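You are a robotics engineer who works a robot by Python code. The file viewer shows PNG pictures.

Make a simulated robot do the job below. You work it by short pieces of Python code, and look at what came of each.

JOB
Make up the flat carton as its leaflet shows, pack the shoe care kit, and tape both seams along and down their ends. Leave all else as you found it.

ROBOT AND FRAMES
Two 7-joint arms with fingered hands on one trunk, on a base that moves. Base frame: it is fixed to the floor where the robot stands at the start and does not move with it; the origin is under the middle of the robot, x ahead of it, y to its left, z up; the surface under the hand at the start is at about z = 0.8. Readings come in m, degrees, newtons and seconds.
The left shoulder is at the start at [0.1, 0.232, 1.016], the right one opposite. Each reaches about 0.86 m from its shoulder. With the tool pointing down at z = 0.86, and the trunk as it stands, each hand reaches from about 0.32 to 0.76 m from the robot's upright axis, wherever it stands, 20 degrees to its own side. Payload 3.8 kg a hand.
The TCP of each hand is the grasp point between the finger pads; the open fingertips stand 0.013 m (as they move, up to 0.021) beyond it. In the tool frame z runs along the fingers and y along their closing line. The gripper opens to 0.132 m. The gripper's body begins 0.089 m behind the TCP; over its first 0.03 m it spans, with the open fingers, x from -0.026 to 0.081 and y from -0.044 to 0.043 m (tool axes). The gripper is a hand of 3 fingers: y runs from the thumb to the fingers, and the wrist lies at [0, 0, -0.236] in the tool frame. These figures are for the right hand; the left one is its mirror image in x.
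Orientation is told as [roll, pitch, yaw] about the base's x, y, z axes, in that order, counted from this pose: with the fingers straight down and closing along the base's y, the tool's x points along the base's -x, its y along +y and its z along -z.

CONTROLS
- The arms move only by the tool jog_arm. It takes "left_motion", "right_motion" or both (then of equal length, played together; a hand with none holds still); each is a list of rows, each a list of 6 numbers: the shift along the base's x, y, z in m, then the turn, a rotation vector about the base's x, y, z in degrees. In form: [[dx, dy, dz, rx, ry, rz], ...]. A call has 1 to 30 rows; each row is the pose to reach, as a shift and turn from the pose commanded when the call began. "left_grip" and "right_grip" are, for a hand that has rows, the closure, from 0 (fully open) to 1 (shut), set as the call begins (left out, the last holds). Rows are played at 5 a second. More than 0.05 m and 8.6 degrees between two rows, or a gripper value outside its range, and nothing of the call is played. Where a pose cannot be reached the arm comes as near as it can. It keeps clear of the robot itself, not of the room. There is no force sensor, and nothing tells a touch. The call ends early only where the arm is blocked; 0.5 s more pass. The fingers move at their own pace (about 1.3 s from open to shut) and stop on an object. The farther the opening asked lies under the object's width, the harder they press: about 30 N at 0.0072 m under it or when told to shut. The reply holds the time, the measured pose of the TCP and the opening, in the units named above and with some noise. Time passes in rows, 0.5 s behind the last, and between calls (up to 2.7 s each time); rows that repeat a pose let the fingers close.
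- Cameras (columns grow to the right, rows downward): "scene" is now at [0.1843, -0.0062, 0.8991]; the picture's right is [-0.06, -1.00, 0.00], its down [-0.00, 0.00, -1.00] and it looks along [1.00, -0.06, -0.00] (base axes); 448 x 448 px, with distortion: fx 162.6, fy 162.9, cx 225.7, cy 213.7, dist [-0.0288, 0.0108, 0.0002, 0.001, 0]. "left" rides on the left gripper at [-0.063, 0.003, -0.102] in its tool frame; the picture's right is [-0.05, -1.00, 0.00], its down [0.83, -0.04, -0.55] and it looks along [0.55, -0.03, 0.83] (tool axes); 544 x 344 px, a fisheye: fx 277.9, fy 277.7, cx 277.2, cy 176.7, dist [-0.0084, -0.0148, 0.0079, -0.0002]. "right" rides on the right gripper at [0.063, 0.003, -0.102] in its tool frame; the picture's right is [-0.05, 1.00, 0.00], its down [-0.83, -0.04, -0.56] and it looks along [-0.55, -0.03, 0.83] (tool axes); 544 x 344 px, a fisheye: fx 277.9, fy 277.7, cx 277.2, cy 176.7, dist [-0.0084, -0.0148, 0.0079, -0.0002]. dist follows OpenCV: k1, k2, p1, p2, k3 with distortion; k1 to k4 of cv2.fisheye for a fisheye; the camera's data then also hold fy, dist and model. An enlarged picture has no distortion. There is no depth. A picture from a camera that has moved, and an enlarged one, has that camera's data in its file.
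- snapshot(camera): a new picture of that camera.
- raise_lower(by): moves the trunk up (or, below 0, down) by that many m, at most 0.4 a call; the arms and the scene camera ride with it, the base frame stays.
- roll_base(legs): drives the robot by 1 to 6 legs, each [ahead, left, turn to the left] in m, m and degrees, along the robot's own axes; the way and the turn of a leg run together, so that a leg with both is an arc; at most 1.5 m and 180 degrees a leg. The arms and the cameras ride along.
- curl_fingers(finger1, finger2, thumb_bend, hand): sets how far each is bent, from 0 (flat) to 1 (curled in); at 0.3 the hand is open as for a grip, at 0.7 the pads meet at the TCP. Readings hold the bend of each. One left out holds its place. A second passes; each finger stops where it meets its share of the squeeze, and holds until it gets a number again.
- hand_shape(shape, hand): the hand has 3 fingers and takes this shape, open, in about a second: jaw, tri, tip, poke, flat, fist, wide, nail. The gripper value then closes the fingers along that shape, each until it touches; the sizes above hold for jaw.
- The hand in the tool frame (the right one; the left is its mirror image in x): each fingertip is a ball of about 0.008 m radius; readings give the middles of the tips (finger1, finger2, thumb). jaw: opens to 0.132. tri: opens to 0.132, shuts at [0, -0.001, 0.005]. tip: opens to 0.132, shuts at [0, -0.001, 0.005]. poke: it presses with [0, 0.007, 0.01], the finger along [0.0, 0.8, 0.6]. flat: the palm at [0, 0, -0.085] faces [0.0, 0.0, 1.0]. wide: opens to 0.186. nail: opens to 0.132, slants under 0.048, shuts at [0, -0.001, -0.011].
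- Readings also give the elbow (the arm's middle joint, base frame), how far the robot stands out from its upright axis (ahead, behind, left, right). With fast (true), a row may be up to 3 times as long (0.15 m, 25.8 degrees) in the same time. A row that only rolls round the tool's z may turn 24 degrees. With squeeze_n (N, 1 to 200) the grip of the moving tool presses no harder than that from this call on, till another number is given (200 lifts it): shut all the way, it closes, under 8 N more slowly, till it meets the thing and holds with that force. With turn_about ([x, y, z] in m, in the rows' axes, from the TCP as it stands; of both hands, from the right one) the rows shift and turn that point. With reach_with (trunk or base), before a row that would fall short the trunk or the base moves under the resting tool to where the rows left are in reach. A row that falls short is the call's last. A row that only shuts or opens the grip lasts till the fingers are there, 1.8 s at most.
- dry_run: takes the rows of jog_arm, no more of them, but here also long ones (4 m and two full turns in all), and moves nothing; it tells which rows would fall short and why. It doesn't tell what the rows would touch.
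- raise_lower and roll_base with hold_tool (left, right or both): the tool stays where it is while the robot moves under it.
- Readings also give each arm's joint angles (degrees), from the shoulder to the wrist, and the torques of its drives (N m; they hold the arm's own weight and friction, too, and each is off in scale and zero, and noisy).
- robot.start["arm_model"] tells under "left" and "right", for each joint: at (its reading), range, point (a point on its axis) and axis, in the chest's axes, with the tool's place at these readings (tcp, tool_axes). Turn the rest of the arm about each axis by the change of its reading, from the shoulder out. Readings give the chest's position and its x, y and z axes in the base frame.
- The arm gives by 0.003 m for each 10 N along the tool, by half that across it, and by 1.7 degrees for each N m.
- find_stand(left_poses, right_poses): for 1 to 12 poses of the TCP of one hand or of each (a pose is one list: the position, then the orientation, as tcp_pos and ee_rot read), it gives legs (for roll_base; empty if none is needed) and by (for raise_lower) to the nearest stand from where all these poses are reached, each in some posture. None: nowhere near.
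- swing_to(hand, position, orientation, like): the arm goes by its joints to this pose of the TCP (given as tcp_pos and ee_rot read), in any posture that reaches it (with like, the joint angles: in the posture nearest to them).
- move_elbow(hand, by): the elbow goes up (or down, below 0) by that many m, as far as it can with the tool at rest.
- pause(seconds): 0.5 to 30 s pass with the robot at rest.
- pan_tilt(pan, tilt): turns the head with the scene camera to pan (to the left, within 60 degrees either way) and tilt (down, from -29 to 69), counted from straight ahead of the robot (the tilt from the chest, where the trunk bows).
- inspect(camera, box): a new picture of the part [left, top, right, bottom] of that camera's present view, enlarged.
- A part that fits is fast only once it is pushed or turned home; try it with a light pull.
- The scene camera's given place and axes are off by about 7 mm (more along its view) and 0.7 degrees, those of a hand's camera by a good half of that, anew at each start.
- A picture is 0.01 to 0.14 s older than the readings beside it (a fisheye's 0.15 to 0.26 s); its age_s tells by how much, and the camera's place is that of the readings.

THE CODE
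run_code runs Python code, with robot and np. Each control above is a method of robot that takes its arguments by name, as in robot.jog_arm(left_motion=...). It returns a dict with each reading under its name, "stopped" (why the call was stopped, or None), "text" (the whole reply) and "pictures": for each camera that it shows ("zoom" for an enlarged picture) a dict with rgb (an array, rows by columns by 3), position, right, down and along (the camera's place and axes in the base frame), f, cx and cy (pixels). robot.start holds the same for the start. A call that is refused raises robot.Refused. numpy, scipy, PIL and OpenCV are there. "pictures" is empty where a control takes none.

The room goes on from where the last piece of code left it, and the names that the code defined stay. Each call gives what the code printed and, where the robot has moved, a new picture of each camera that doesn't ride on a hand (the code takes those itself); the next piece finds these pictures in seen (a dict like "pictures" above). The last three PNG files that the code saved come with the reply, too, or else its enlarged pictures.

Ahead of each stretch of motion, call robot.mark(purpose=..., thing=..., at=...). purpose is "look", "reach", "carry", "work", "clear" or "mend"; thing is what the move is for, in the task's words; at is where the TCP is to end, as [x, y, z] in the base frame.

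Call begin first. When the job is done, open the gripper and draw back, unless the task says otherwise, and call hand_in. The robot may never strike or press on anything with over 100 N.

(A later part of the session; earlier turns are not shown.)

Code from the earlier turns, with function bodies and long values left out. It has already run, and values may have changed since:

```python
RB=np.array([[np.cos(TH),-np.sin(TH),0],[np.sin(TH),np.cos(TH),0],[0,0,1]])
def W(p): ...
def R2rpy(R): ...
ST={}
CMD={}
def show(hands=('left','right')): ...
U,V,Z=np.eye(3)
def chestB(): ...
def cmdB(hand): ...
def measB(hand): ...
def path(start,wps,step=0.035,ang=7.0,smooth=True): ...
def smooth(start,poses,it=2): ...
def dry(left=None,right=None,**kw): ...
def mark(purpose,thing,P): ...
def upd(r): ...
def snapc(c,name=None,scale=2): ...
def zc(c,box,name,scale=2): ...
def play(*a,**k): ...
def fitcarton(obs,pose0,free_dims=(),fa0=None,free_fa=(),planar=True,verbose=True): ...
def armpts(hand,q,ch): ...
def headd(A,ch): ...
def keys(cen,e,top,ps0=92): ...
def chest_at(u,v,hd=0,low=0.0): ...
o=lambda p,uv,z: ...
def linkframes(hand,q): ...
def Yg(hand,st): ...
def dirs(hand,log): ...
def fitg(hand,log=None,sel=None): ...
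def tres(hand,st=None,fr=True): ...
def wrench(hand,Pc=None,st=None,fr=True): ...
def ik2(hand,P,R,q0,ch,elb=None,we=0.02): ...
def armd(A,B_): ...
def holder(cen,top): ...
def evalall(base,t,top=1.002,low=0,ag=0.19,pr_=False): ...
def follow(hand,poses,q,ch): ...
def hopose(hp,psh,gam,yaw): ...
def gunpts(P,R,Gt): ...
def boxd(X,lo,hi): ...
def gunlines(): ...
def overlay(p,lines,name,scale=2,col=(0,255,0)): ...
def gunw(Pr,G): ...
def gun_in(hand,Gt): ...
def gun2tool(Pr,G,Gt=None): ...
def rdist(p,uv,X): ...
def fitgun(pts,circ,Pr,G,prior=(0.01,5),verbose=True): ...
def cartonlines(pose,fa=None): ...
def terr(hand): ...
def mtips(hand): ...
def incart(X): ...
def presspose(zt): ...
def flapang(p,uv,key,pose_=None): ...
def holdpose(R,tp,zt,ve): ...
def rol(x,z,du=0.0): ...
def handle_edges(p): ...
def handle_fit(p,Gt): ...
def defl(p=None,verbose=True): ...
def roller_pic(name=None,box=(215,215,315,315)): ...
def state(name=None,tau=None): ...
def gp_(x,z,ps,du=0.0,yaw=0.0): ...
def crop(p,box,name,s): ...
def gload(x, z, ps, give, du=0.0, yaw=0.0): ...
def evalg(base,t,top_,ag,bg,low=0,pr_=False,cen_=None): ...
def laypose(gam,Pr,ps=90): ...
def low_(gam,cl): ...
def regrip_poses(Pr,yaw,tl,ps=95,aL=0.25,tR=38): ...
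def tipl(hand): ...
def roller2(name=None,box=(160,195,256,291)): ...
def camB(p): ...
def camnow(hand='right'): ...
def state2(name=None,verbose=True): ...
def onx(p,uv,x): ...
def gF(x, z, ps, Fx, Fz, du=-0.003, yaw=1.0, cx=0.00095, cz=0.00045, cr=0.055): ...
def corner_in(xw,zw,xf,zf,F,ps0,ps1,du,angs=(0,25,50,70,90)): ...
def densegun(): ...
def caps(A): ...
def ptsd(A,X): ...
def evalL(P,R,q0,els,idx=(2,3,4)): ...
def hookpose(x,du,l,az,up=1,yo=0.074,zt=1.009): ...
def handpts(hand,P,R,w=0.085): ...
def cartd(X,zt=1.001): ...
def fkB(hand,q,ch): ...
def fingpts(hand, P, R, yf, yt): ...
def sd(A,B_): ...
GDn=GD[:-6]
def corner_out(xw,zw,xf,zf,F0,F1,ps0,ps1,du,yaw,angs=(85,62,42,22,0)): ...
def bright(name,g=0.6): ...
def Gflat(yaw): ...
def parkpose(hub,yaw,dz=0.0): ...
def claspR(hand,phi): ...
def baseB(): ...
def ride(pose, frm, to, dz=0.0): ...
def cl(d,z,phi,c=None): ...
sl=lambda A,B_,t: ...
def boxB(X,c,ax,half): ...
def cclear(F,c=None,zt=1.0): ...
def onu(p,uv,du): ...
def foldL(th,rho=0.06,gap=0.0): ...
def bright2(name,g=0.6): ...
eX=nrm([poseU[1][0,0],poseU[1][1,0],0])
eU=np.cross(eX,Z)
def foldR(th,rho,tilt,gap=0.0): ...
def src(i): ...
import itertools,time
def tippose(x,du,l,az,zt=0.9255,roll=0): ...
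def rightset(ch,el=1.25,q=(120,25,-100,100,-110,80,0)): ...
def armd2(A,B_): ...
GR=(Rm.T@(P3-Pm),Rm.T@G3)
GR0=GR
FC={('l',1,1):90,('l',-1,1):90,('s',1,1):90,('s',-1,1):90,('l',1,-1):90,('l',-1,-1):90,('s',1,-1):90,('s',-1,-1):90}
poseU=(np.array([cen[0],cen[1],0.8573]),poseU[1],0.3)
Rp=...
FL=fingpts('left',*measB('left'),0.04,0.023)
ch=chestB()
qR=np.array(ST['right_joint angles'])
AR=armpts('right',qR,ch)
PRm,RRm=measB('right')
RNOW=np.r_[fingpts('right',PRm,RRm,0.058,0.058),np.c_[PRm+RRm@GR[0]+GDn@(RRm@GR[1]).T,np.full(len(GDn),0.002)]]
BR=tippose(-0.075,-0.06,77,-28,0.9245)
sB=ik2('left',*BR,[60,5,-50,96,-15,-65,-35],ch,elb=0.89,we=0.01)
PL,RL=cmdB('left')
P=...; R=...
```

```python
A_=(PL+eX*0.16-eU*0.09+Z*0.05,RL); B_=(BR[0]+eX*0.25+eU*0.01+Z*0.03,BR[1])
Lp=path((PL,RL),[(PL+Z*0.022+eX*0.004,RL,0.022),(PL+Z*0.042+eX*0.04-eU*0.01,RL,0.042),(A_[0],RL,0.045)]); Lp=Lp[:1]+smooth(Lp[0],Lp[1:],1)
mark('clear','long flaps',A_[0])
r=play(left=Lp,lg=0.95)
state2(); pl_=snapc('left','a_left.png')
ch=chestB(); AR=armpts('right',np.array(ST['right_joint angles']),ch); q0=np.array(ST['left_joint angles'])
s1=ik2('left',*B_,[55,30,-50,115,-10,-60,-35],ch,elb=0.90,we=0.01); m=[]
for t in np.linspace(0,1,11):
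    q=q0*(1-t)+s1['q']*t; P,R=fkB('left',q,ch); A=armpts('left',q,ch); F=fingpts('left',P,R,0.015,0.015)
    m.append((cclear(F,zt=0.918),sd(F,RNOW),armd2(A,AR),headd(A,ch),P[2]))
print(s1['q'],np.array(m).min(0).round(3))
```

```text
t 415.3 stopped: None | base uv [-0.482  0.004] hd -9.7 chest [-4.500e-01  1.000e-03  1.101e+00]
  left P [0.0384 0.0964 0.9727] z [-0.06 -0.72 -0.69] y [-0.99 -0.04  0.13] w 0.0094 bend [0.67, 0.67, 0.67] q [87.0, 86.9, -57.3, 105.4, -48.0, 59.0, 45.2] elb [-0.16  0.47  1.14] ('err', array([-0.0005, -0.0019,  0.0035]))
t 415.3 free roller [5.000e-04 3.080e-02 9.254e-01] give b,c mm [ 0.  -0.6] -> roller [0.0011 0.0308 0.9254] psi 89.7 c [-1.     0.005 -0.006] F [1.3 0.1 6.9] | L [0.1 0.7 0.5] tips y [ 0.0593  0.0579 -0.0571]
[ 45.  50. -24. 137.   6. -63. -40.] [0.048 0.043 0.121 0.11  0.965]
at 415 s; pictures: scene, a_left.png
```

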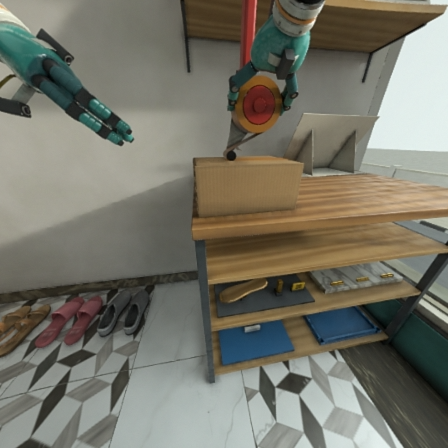

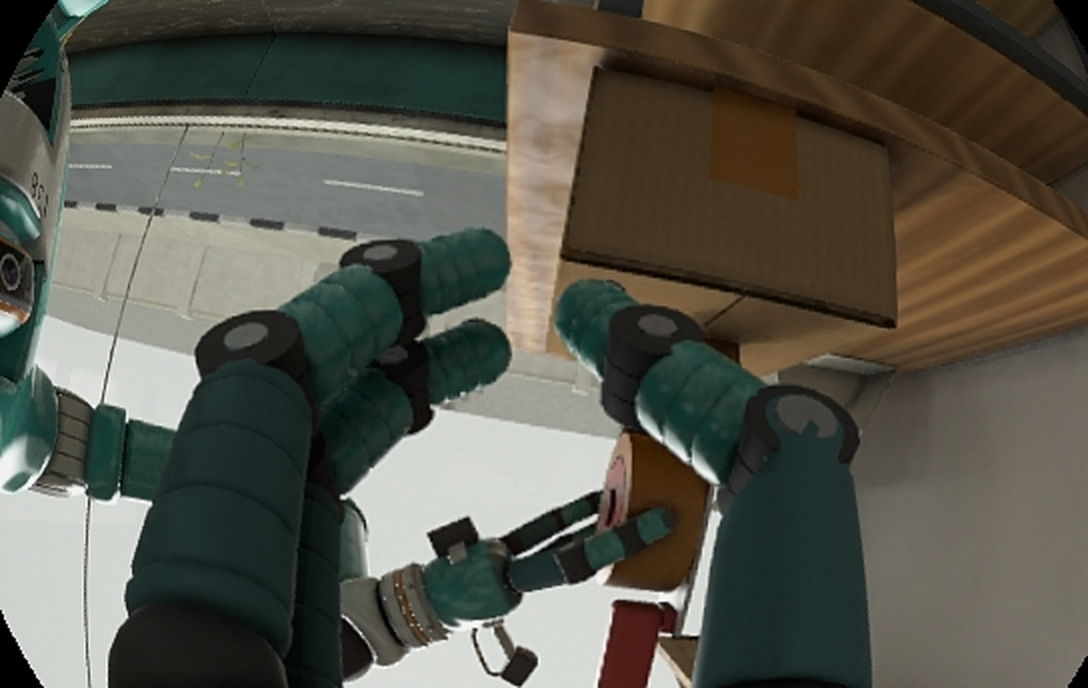

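```python
obs=[(pl_,(563,260),('l',1,1,1)),(pl_,(895,326),('l',-1,1,1)),(pl_,(596,68),('l',1,1,-1)),(pl_,(888,145),('l',-1,1,-1)),(pl_,(745,297),('l',1,1,2))]
p3,_,_=fitcarton(obs,poseU,fa0=FC); print('shift',incart(p3[0]).round(4))
print('bottom tab corners',onx(pl_,(710,179),0.124),onx(pl_,(797,200),0.124))
mark('reach','carton',BR[0])
r=upd(robot.swing_to(hand='left',position=W(B_[0]).tolist(),orientation=list(map(float,R2rpy(RB@B_[1]))),like=s1['q'].tolist()))
CMD['left']=(W(B_[0]),RB@B_[1]); show(['left']); print(r['stopped'])
state2(); pl_=snapc('left','a_left.png')
```

```text
c [ 0.1397 -0.1383  0.8563] rot [-0.  -0.   1.4] X [-0.053  0.999  0.001] shear -0.2 {} {('l', 1, 1): 90, ('l', -1, 1): 90, ('s', 1, 1): 90, ('s', -1, 1): 90, ('l', 1, -1): 90, ('l', -1, -1): 90, ('s', 1, -1): 90, ('s', -1, -1): 90} res mm [0.8 0.7 0.2 1.4 2.1]
shift [[ 7.000e-04 -1.400e-03  8.563e-01]]
bottom tab corners [-0.0256  0.124   0.8594] [0.022  0.124  0.8583]
t 418.8 stopped: None | base uv [-0.482  0.004] hd -9.7 chest [-0.451  0.002  1.099]
  left P [0.0875 0.0485 0.9671] z [ 0.86 -0.46 -0.23] y [-0.47 -0.88  0.  ] w 0.0094 bend [0.67, 0.67, 0.67] q [59.3, 67.2, -43.5, 138.1, 0.9, -62.2, -15.7] elb [-0.16  0.45  0.99] ('err', array([-0.0002,  0.0004, -0.0002]))
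None
t 418.8 free roller [-1.00e-04  3.14e-02  9.25e-01] give b,c mm [-0.6 -0.3] -> roller [3.000e-04 3.200e-02 9.254e-01] psi 89.8 c [-1.     0.004 -0.005] F [ 0.1 -0.3  8. ] | L [-1.1  1.2 -0.3] tips y [ 0.0593  0.0579 -0.0571]
at 419 s; pictures: scene, a_left.png
```

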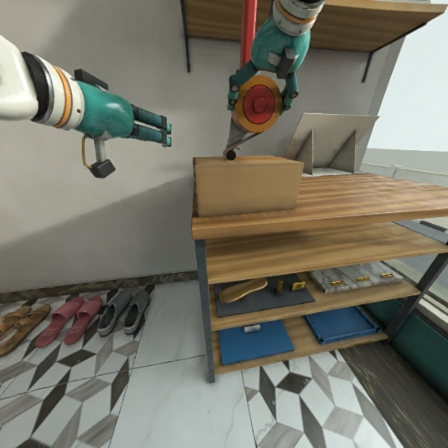

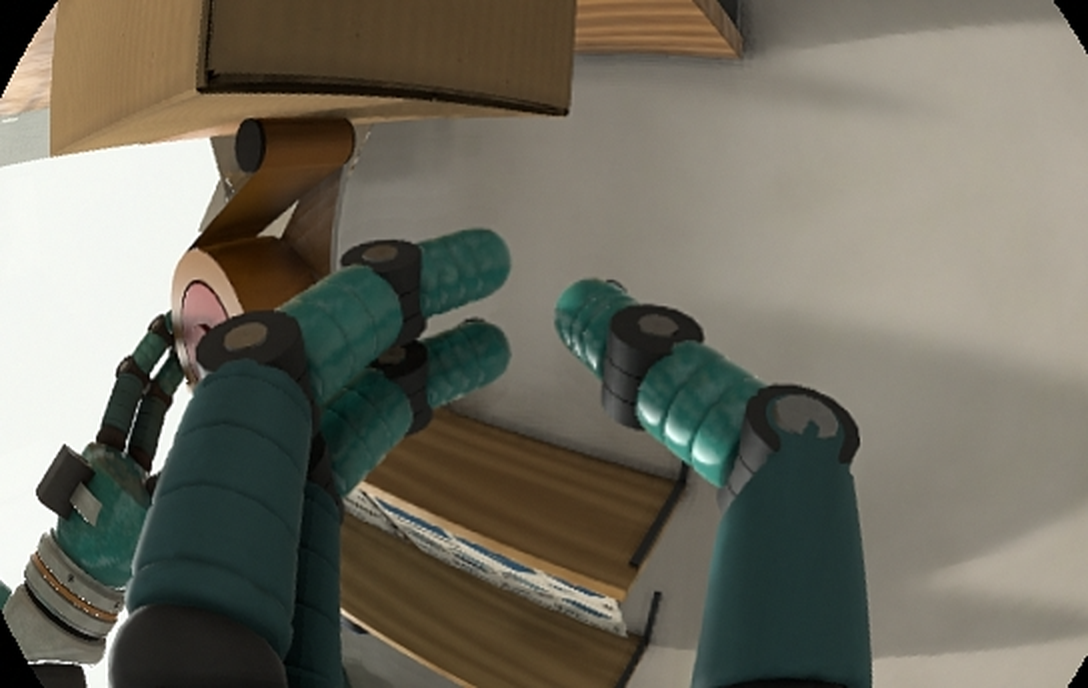

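```python
hov=(BR[0]+Z*0.010-eU*0.002,BR[1])
Lp=path(cmdB('left'),[(BR[0]+eX*0.15-eU*0.012+Z*0.017,BR[1],0.04),(BR[0]+eX*0.05-eU*0.012+Z*0.014,BR[1],0.04),(hov[0],BR[1],0.028)]); Lp=smooth(cmdB('left'),Lp,1)
XW=0.123; ZT=0.9255
Rr=[gF(x,ZT,p_,0,10,du=-0.001,yaw=0) for x,p_ in zip(np.linspace(0.030,0.108,8)[1:],np.linspace(90,44,8)[1:])]
Rr+=corner_out(XW,0.910,XW-0.007,0.9135,9,8,42,37,-0.002,0.8)+[gF(XW+0.012,z,36,8,0,du=-0.002,yaw=0.8) for z in(0.895,0.875,0.857)]+[gF(XW+0.012,0.857,46,8,0,du=-0.002,yaw=0.8),gF(XW+0.016,0.858,56,8,0,du=-0.002,yaw=0.8),gp_(XW+0.048,0.875,58)]
BRp=(BR[0]-Z*0.012,BR[1])
dry(left=Lp+[BRp]*len(Rr),right=[cmdB('right')]*len(Lp)+Rr)
print(len(Lp),len(Rr))
print([round(sd(fingpts('left',P,R,0.013,0.013),RNOW),3) for P,R in Lp]); print([round(cclear(fingpts('left',P,R,0.013,0.013),zt=0.917),3) for P,R in Lp])
F=fingpts('left',*BR,0.013,0.013)
print([round(sd(F,np.r_[fingpts('right',P,R,0.058,0.058),np.c_[P+R@GR[0]+GDn@(R@GR[1]).T,np.full(len(GDn),0.002)]]),3) for P,R in Rr])
```

```text
every row is in reach
left fingertips at the last pose, as now bent (base frame): [[0.437, -0.016, 0.912], [0.441, -0.017, 0.936], [0.447, 0.009, 0.924]]
right fingertips at the last pose, as now bent (base frame): [[0.468, 0.2, 1.036], [0.457, 0.188, 1.019], [0.447, 0.291, 0.966]]
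8 18
[np.float64(0.097), np.float64(0.069), np.float64(0.046), np.float64(0.033), np.float64(0.023), np.float64(0.028), np.float64(0.028), np.float64(0.027)]
[np.float64(0.028), np.float64(0.021), np.float64(0.017), np.float64(0.015), np.float64(0.014), np.float64(0.013), np.float64(0.011), np.float64(0.009)]
[np.float64(0.038), np.float64(0.048), np.float64(0.058), np.float64(0.07), np.float64(0.084), np.float64(0.094), np.float64(0.105), np.float64(0.111), np.float64(0.117), np.float64(0.117), np.float64(0.116), np.float64(0.117), np.float64(0.121), np.float64(0.129), np.float64(0.125), np.float64(0.108), np.float64(0.094), np.float64(0.131)]
at 419 s; pictures: scene
```

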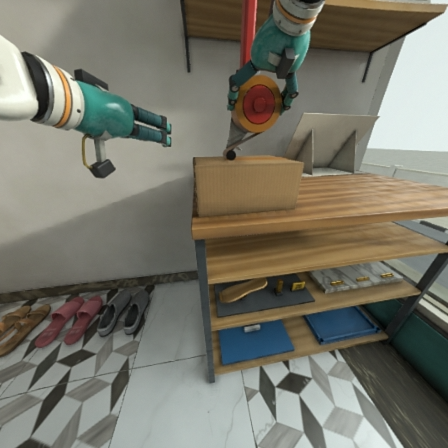

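```python
mark('reach','carton',hov[0])
r=play(left=Lp)
print(ST['left_fingertips'],incart(mtips('left')).round(4)); state2()
ch=chestB(); AL=armpts('left',np.array(ST['left_joint angles']),ch); AR=armpts('right',np.array(ST['right_joint angles']),ch); print('da',armd2(AL,AR),AL['wr'].round(2),AR['wr'].round(2),AR['el'].round(2))
pl_=snapc('left','a_left.png'); pr_=snapc('right','a_right.png'); ps_=snapc('scene','a_scene.png')
```

```text
t 420.9 stopped: None | base uv [-0.482  0.004] hd -9.7 chest [-0.451  0.002  1.099]
  left P [ 0.0824 -0.2037  0.9464] z [ 0.86 -0.46 -0.23] y [-0.47 -0.88  0.  ] w 0.0094 bend [0.67, 0.67, 0.67] q [79.4, 20.7, -58.4, 105.9, -11.9, -77.0, -21.2] elb [-0.1   0.19  0.93] ('err', array([-0.0004, -0.0016, -0.0009]))
[[-0.0121, 0.0129, 0.0063], [0.0123, 0.0125, 0.0054], [0.0, -0.0139, 0.0038]] [[-0.0619 -0.078   0.9332]
 [-0.0576 -0.0799  0.9572]
 [-0.0483 -0.0549  0.9455]]
t 420.9 free roller [-0.      0.0313  0.9249] give b,c mm [-1.2 -0.3] -> roller [3.000e-04 3.250e-02 9.256e-01] psi 89.8 c [-1.     0.005 -0.005] F [ 0.  -0.6  7.7] | L [ 2.1  0.9 -0.1] tips y [ 0.0593  0.0579 -0.058 ]
da 0.03433157101017903 [-0.12 -0.1   1.  ] [-0.07 -0.17  1.16] [-0.19 -0.44  1.1 ]
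at 421 s; pictures: scene, a_left.png, a_right.png, a_scene.png
```

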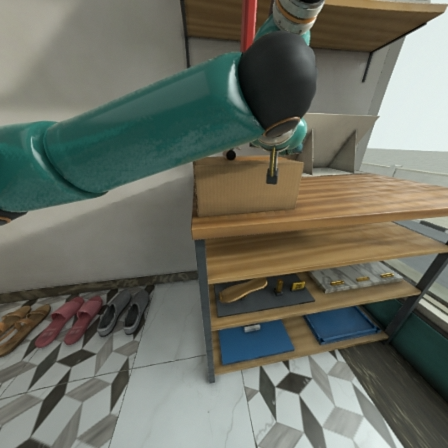

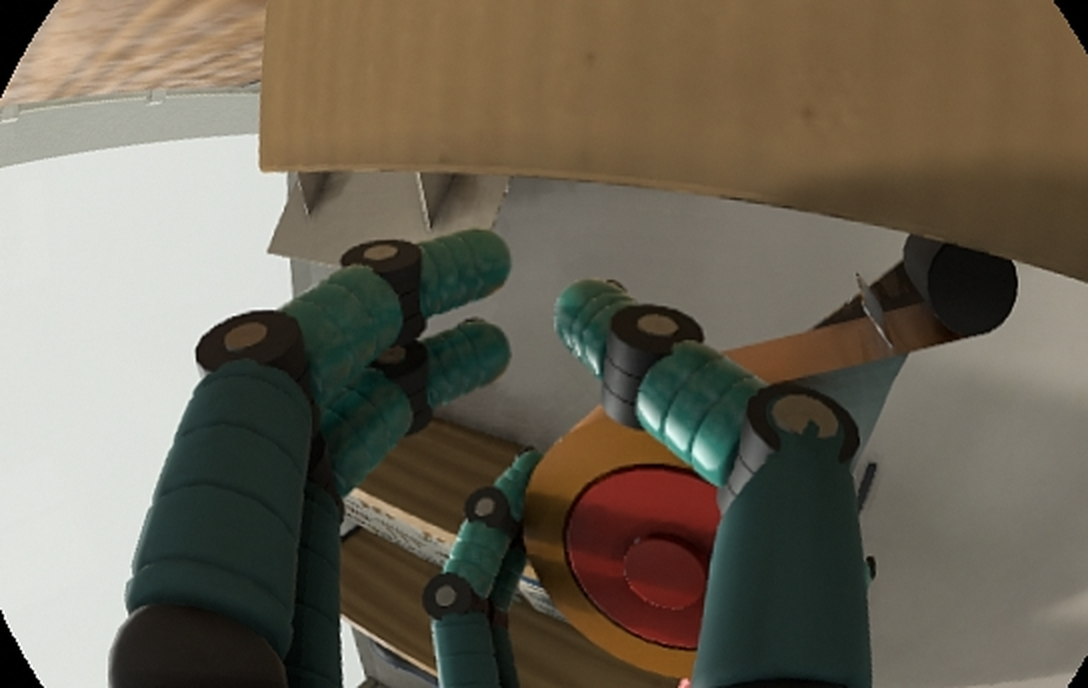

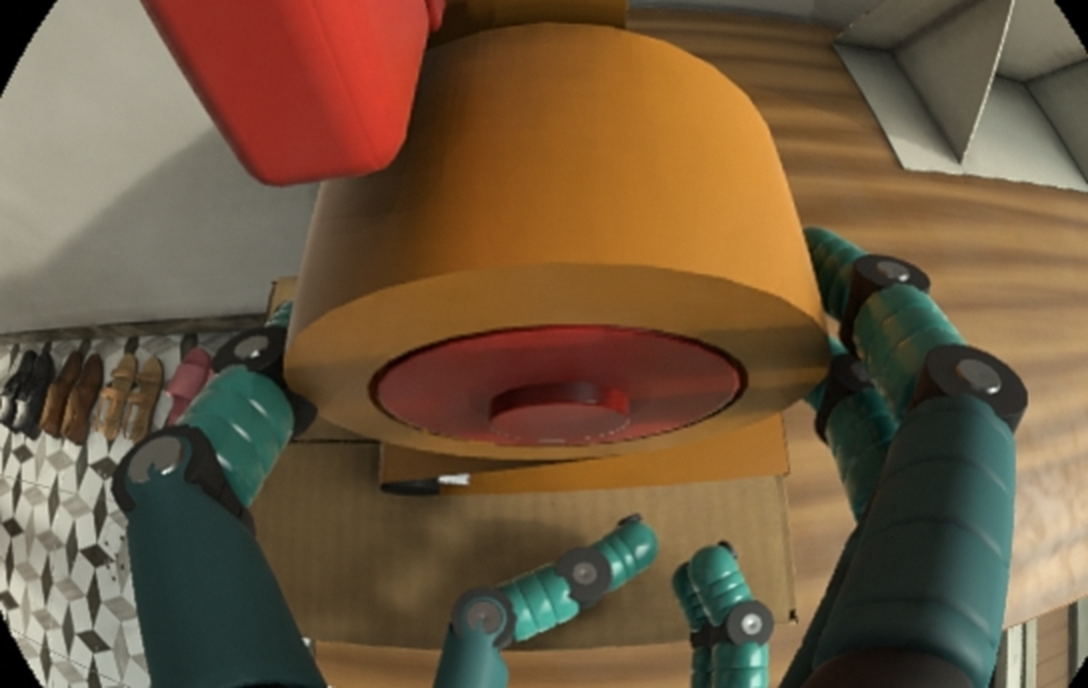

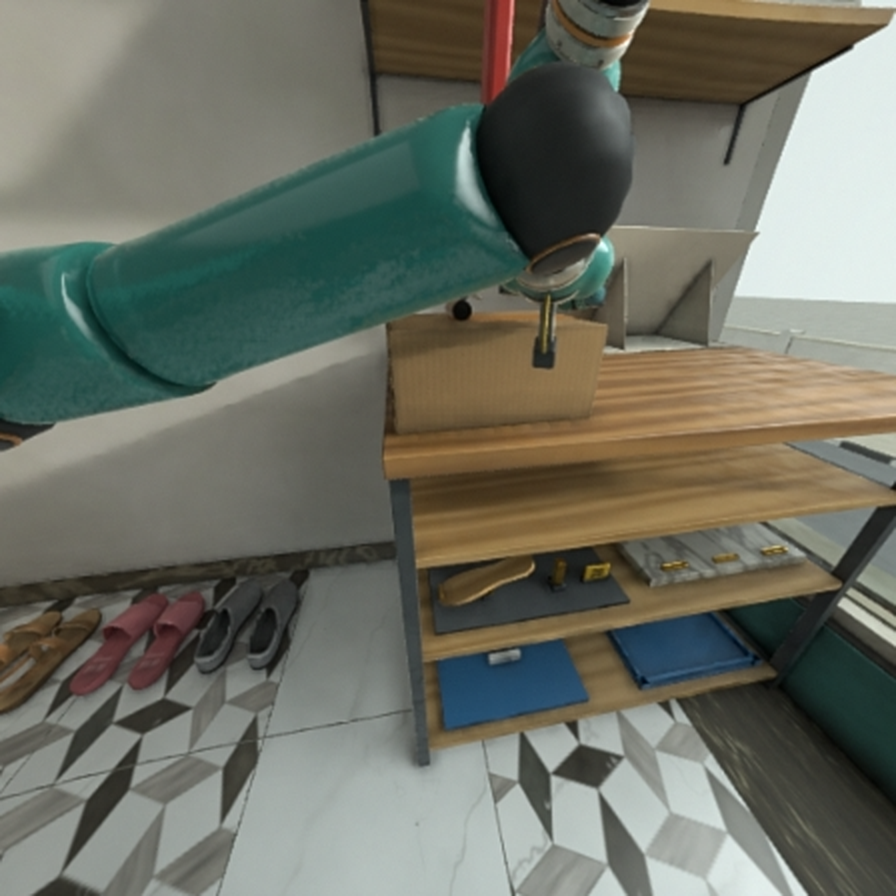

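```python
PL,RL=cmdB('left'); P2=PL-Z*0.018+eU*0.003
Lq=[(PL-Z*0.007+eU*0.002,RL),(PL-Z*0.012+eU*0.003,RL),(PL-Z*0.016+eU*0.003,RL)]+[(P2,RL)]*4
mark('work','tape the top seam',Rr[6][0])
r=play(left=Lq,right=Rr[:7])
print(ST['left_fingertips'],incart(mtips('left')).round(4),wrench('left',mtips('left')[0])[0]); state2('rz.png')
ch=chestB(); AL=armpts('left',np.array(ST['left_joint angles']),ch); AR=armpts('right',np.array(ST['right_joint angles']),ch); print('da',armd2(AL,AR),AL['wr'].round(2),AR['wr'].round(2),AR['el'].round(2))
x_,p_,s_=roller2('rz.png'); pl_=snapc('left','a_left.png'); pr_=snapc('right','a_right.png')
```

```text
t 422.8 stopped: None | base uv [-0.482  0.004] hd -9.7 chest [-0.45   0.002  1.101]
  left P [ 0.0871 -0.2031  0.9332] z [ 0.86 -0.46 -0.22] y [-0.47 -0.88  0.01] w 0.0093 bend [0.67, 0.67, 0.67] q [77.2, 20.9, -59.4, 104.7, -14.4, -74.5, -19.5] elb [-0.1   0.2   0.92] ('err', array([ 0.0012, -0.0011,  0.0039]))
  right P [0.1281 0.0041 1.0434] z [ 0.85 -0.38 -0.37] y [ 0.01 -0.69  0.72] w 0.0976 bend [0.39, 0.4, 0.41] q [131.8, 16.6, -90.7, 85.0, -135.5, 99.5, -30.5] elb [-0.13 -0.19  1.2 ] ('err', array([ 0.0003, -0.0029,  0.0032]))
[[-0.0114, 0.0115, 0.0046], [0.0123, 0.0125, 0.0054], [0.0, -0.0139, 0.0038]] [[-0.0578 -0.0757  0.9212]
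 [-0.0531 -0.0794  0.9441]
 [-0.0437 -0.0544  0.9323]] [ 2.4 -0.7  9.6]
t 422.8 free roller [0.0012 0.1072 0.9254] give b,c mm [0.5 0.5] -> roller [7.000e-04 1.067e-01 9.256e-01] psi 44.2 c [-1.   -0.   -0.01] F [-0.9  0.5  8.1] | L [ 2.1 -0.6  9.8] tips y [ 0.0593  0.0579 -0.0571]
da 0.08890191554211894 [-0.12 -0.09  0.98] [-0.07  0.09  1.13] [-0.13 -0.19  1.2 ]
at 423 s; pictures: scene, rz.png, a_left.png, a_right.png
```

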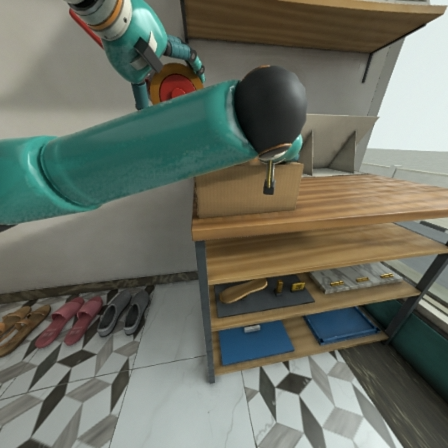

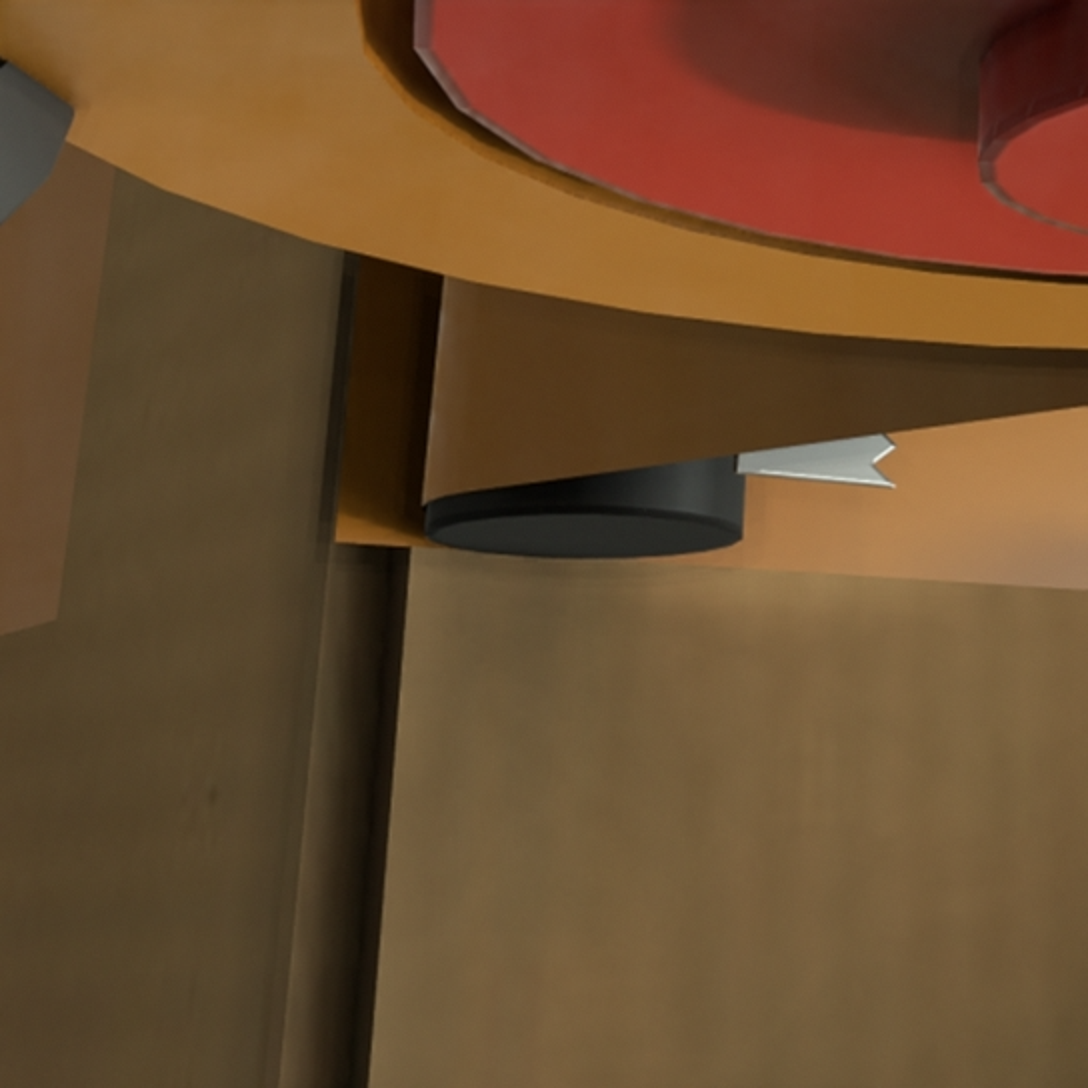

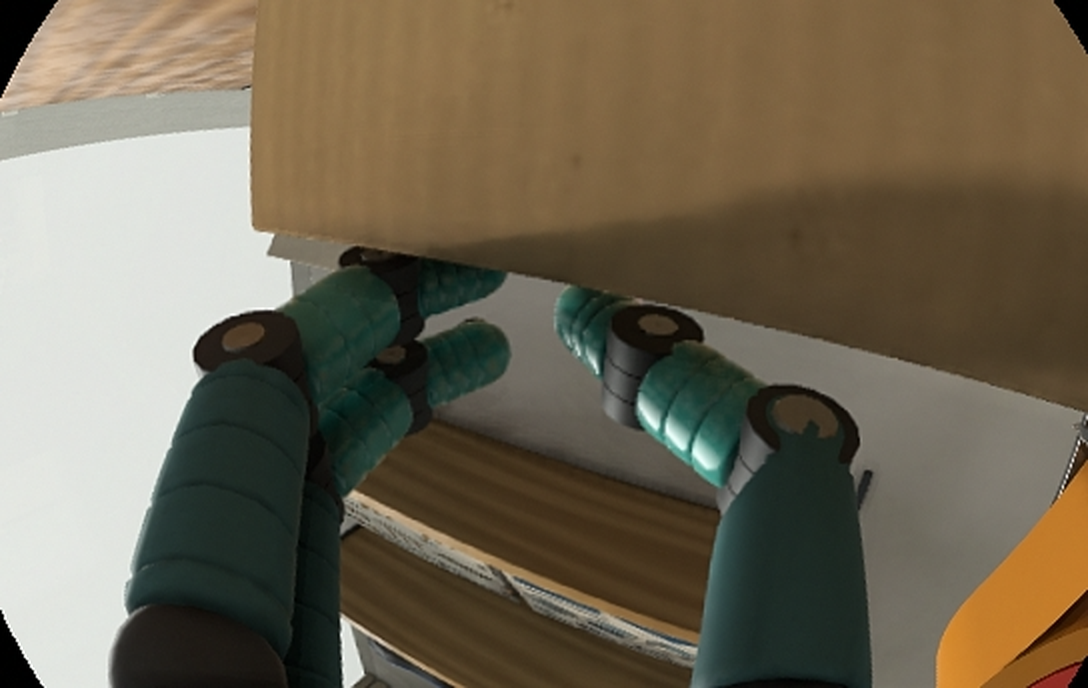

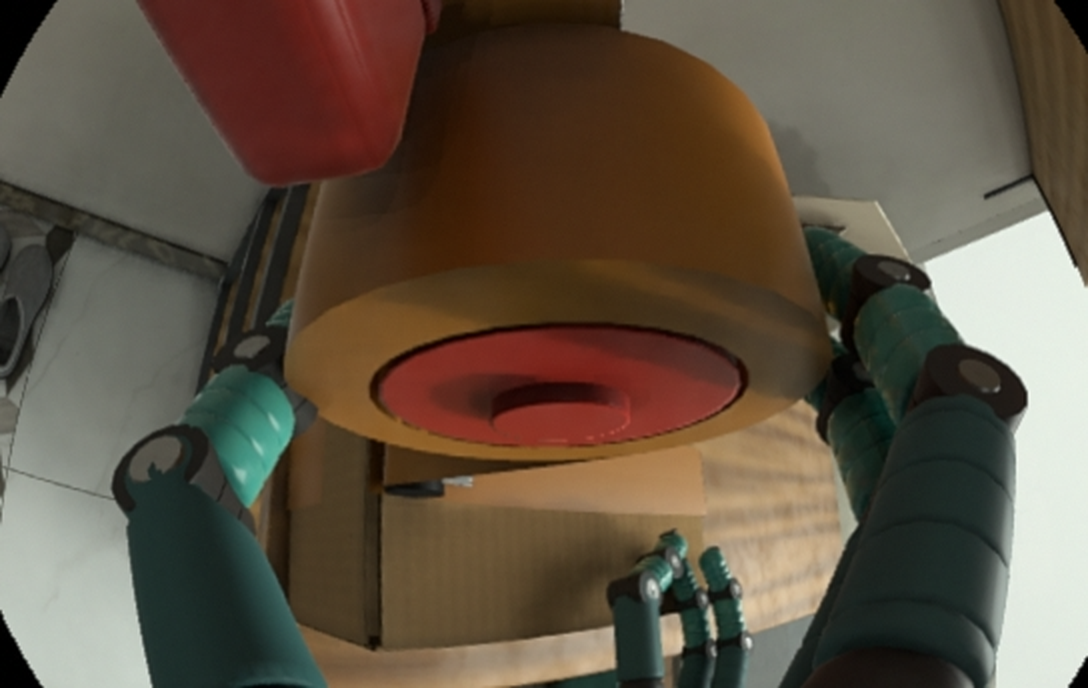

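```python
for uv,z in[((336,542),0.9138),((408,548),0.9135),((371,1080),0.9135),((326,560),0.909),((280,1080),0.909),((700,567),0.9138),((1080,588),0.9138)]: print(uv,incart(o(p_,uv,z)).round(4))
print('bottom tab top corner',onx(p_,(57,618),0.123),onx(p_,(57,618),0.121))
```

```text
(336, 542) [[-0.0247  0.1212  0.9138]]
(408, 548) [[-0.0246  0.1151  0.9135]]
(371, 1080) [[-0.063   0.114   0.9135]]
(326, 560) [[-0.0253  0.1197  0.909 ]]
(280, 1080) [[-0.0628  0.119   0.909 ]]
(700, 567) [[-0.0243  0.0887  0.9138]]
(1080, 588) [[-0.0233  0.0469  0.9138]]
bottom tab top corner [-0.0247  0.123   0.8614] [-0.024   0.121   0.8557]
at 423 s; pictures: none, as the robot has not moved
```

```python
XW=0.1215
Rr=corner_out(XW,0.9095,0.115,0.9135,9,8.5,42,37,-0.001,0.8)+[gF(XW+0.0118,z,37,8.5,0,du=-0.001,yaw=0.8) for z in(0.9015,0.8935,0.8855)]
for q_ in Rr: print(incart(q_[0]+q_[1]@GR0[0])[0].round(4))
PL,RL=cmdB('left'); Lq=[(PL-Z*0.0035*min(1,(i+1)/2),RL) for i in range(len(Rr))]
mark('work','tape the top seam',Rr[-1][0])
r=play(left=Lq,right=Rr)
print(ST['left_fingertips'],incart(mtips('left')).round(4),wrench('left',mtips('left')[0])[0]); state2('rz.png'); bright('rz.png')
ch=chestB(); AL=armpts('left',np.array(ST['left_joint angles']),ch); AR=armpts('right',np.array(ST['right_joint angles']),ch); print('da',armd2(AL,AR),AL['wr'].round(2),AR['wr'].round(2),AR['el'].round(2))
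pl_=snapc('left','a_left.png'); pr_=snapc('right','a_right.png')
```

```text
[-0.001   0.1181  0.9214]
[-0.001   0.1168  0.9214]
[-0.001   0.1223  0.9166]
[-0.001   0.1214  0.9149]
[-0.001   0.1207  0.9125]
[-0.001   0.1205  0.9045]
[-0.001   0.1205  0.8965]
[-0.001   0.1205  0.8885]
t 424.9 stopped: None | base uv [-0.482  0.004] hd -9.7 chest [-4.500e-01  1.000e-03  1.099e+00]
  left P [ 0.0873 -0.2034  0.933 ] z [ 0.86 -0.46 -0.21] y [-0.47 -0.88  0.01] w 0.0101 bend [0.68, 0.67, 0.67] q [77.6, 21.1, -59.1, 105.1, -14.4, -74.5, -19.7] elb [-0.1   0.2   0.92] ('err', array([ 0.0014, -0.0014,  0.0072]))
  right P [0.1267 0.0383 0.9973] z [ 0.85 -0.43 -0.29] y [ 0.02 -0.54  0.84] w 0.0968 bend [0.38, 0.42, 0.41] q [133.8, 5.0, -100.7, 75.1, -133.2, 98.4, -32.9] elb [-0.14 -0.13  1.18] ('err', array([ 0.0006, -0.    , -0.0019]))
[[-0.0114, 0.0115, 0.0046], [0.0123, 0.0125, 0.0054], [0.0, -0.0139, 0.0038]] [[-0.0575 -0.0761  0.921 ]
 [-0.0529 -0.0797  0.944 ]
 [-0.0434 -0.0548  0.9321]] [-2.2  0.8 15. ]
t 424.9 free roller [-5.000e-04  1.183e-01  8.890e-01] give b,c mm [34.1  0.5] -> roller [-5.000e-04  8.290e-02  9.067e-01] psi 33.1 c [-1.    -0.015 -0.003] F [ 0.  -0.3  0.2] | L [-2.4  0.6 14.9] tips y [ 0.0599  0.0537 -0.0523]
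da 0.042520785183998905 [-0.12 -0.09  0.98] [-0.08  0.14  1.07] [-0.15 -0.13  1.18]
at 425 s; pictures: scene, rz.png, a_left.png, a_right.png
```

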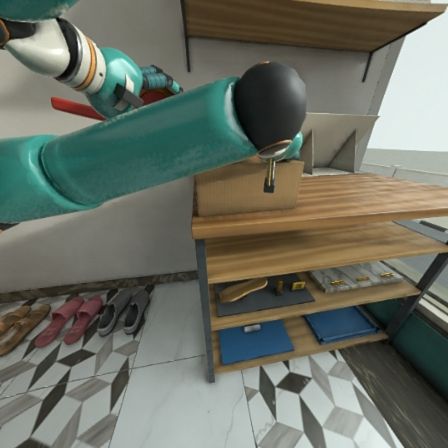

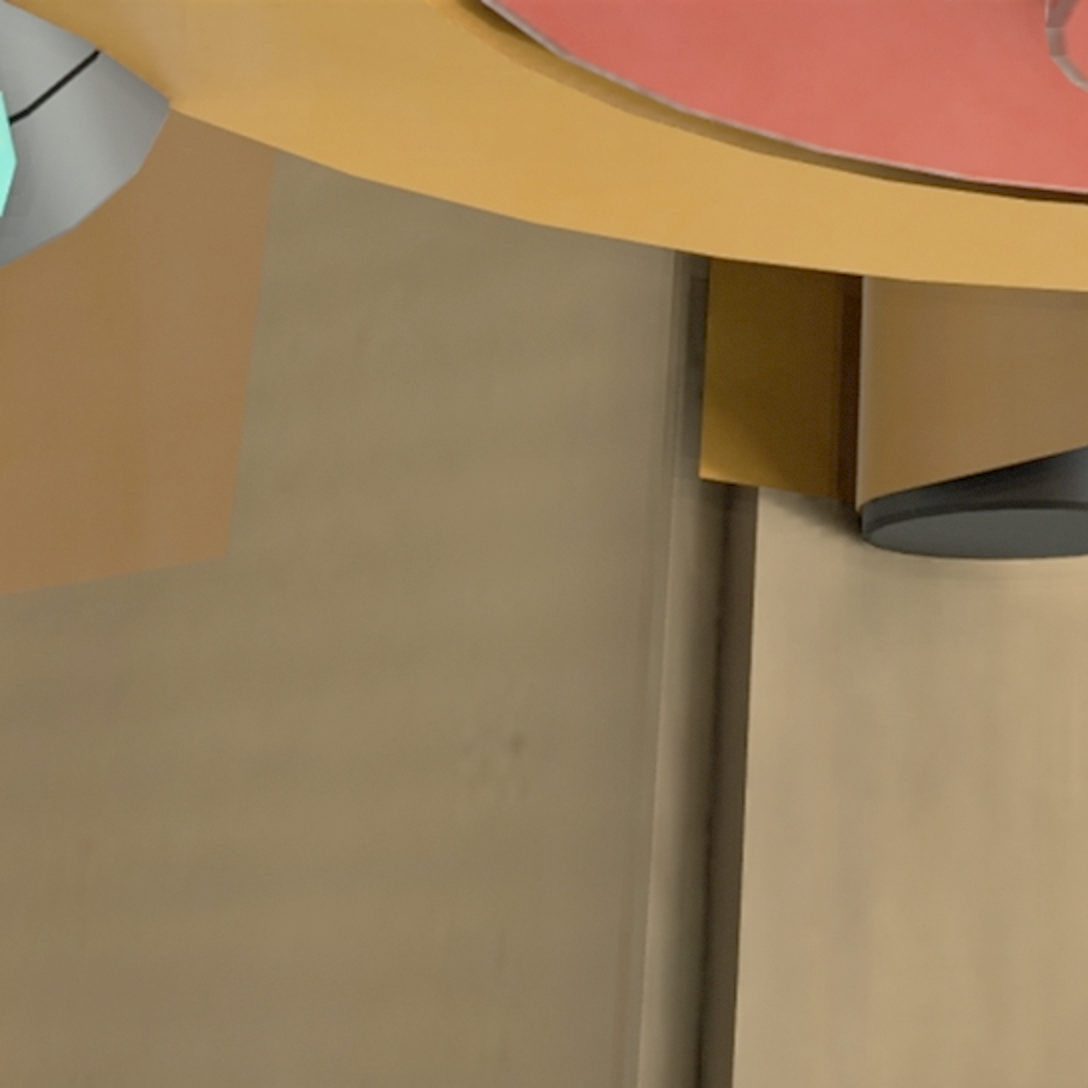

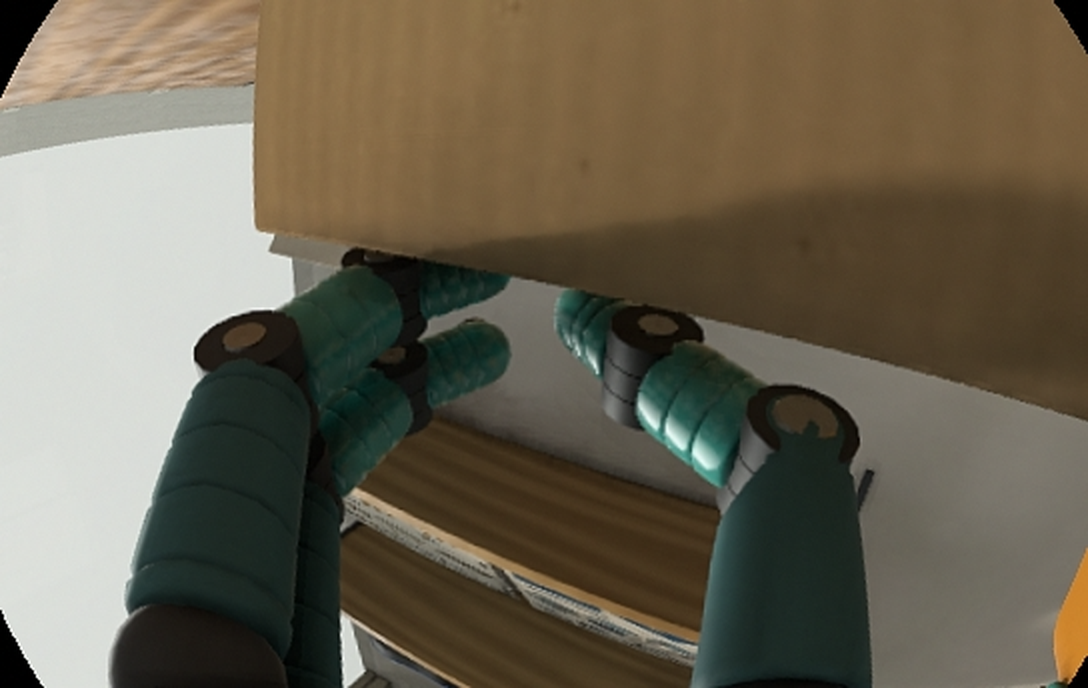

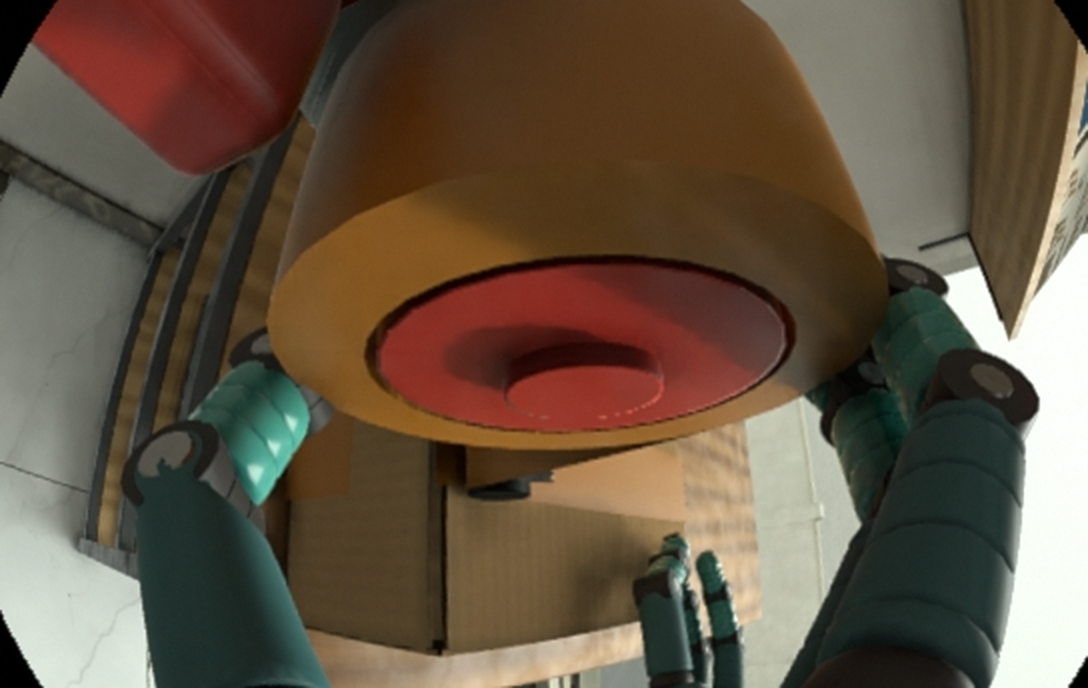

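```python
pz=zc('right',[110,0,470,300],'rz.png'); bright('rz.png',0.75)
print(ST['right_fingertips'],ST['right_bend'],ST['right_gripper_width'])
zs=zc('scene',[30,0,230,200],'zs.png')
zl=zc('left',[420,180,544,344],'zl.png')
```

```text
[[0.0124, 0.0599, 0.0047], [-0.0128, 0.0537, 0.0054], [-0.0001, -0.0523, 0.0052]] [0.38, 0.42, 0.41] 0.0968
at 425 s; pictures: rz.png, zs.png, zl.png
```

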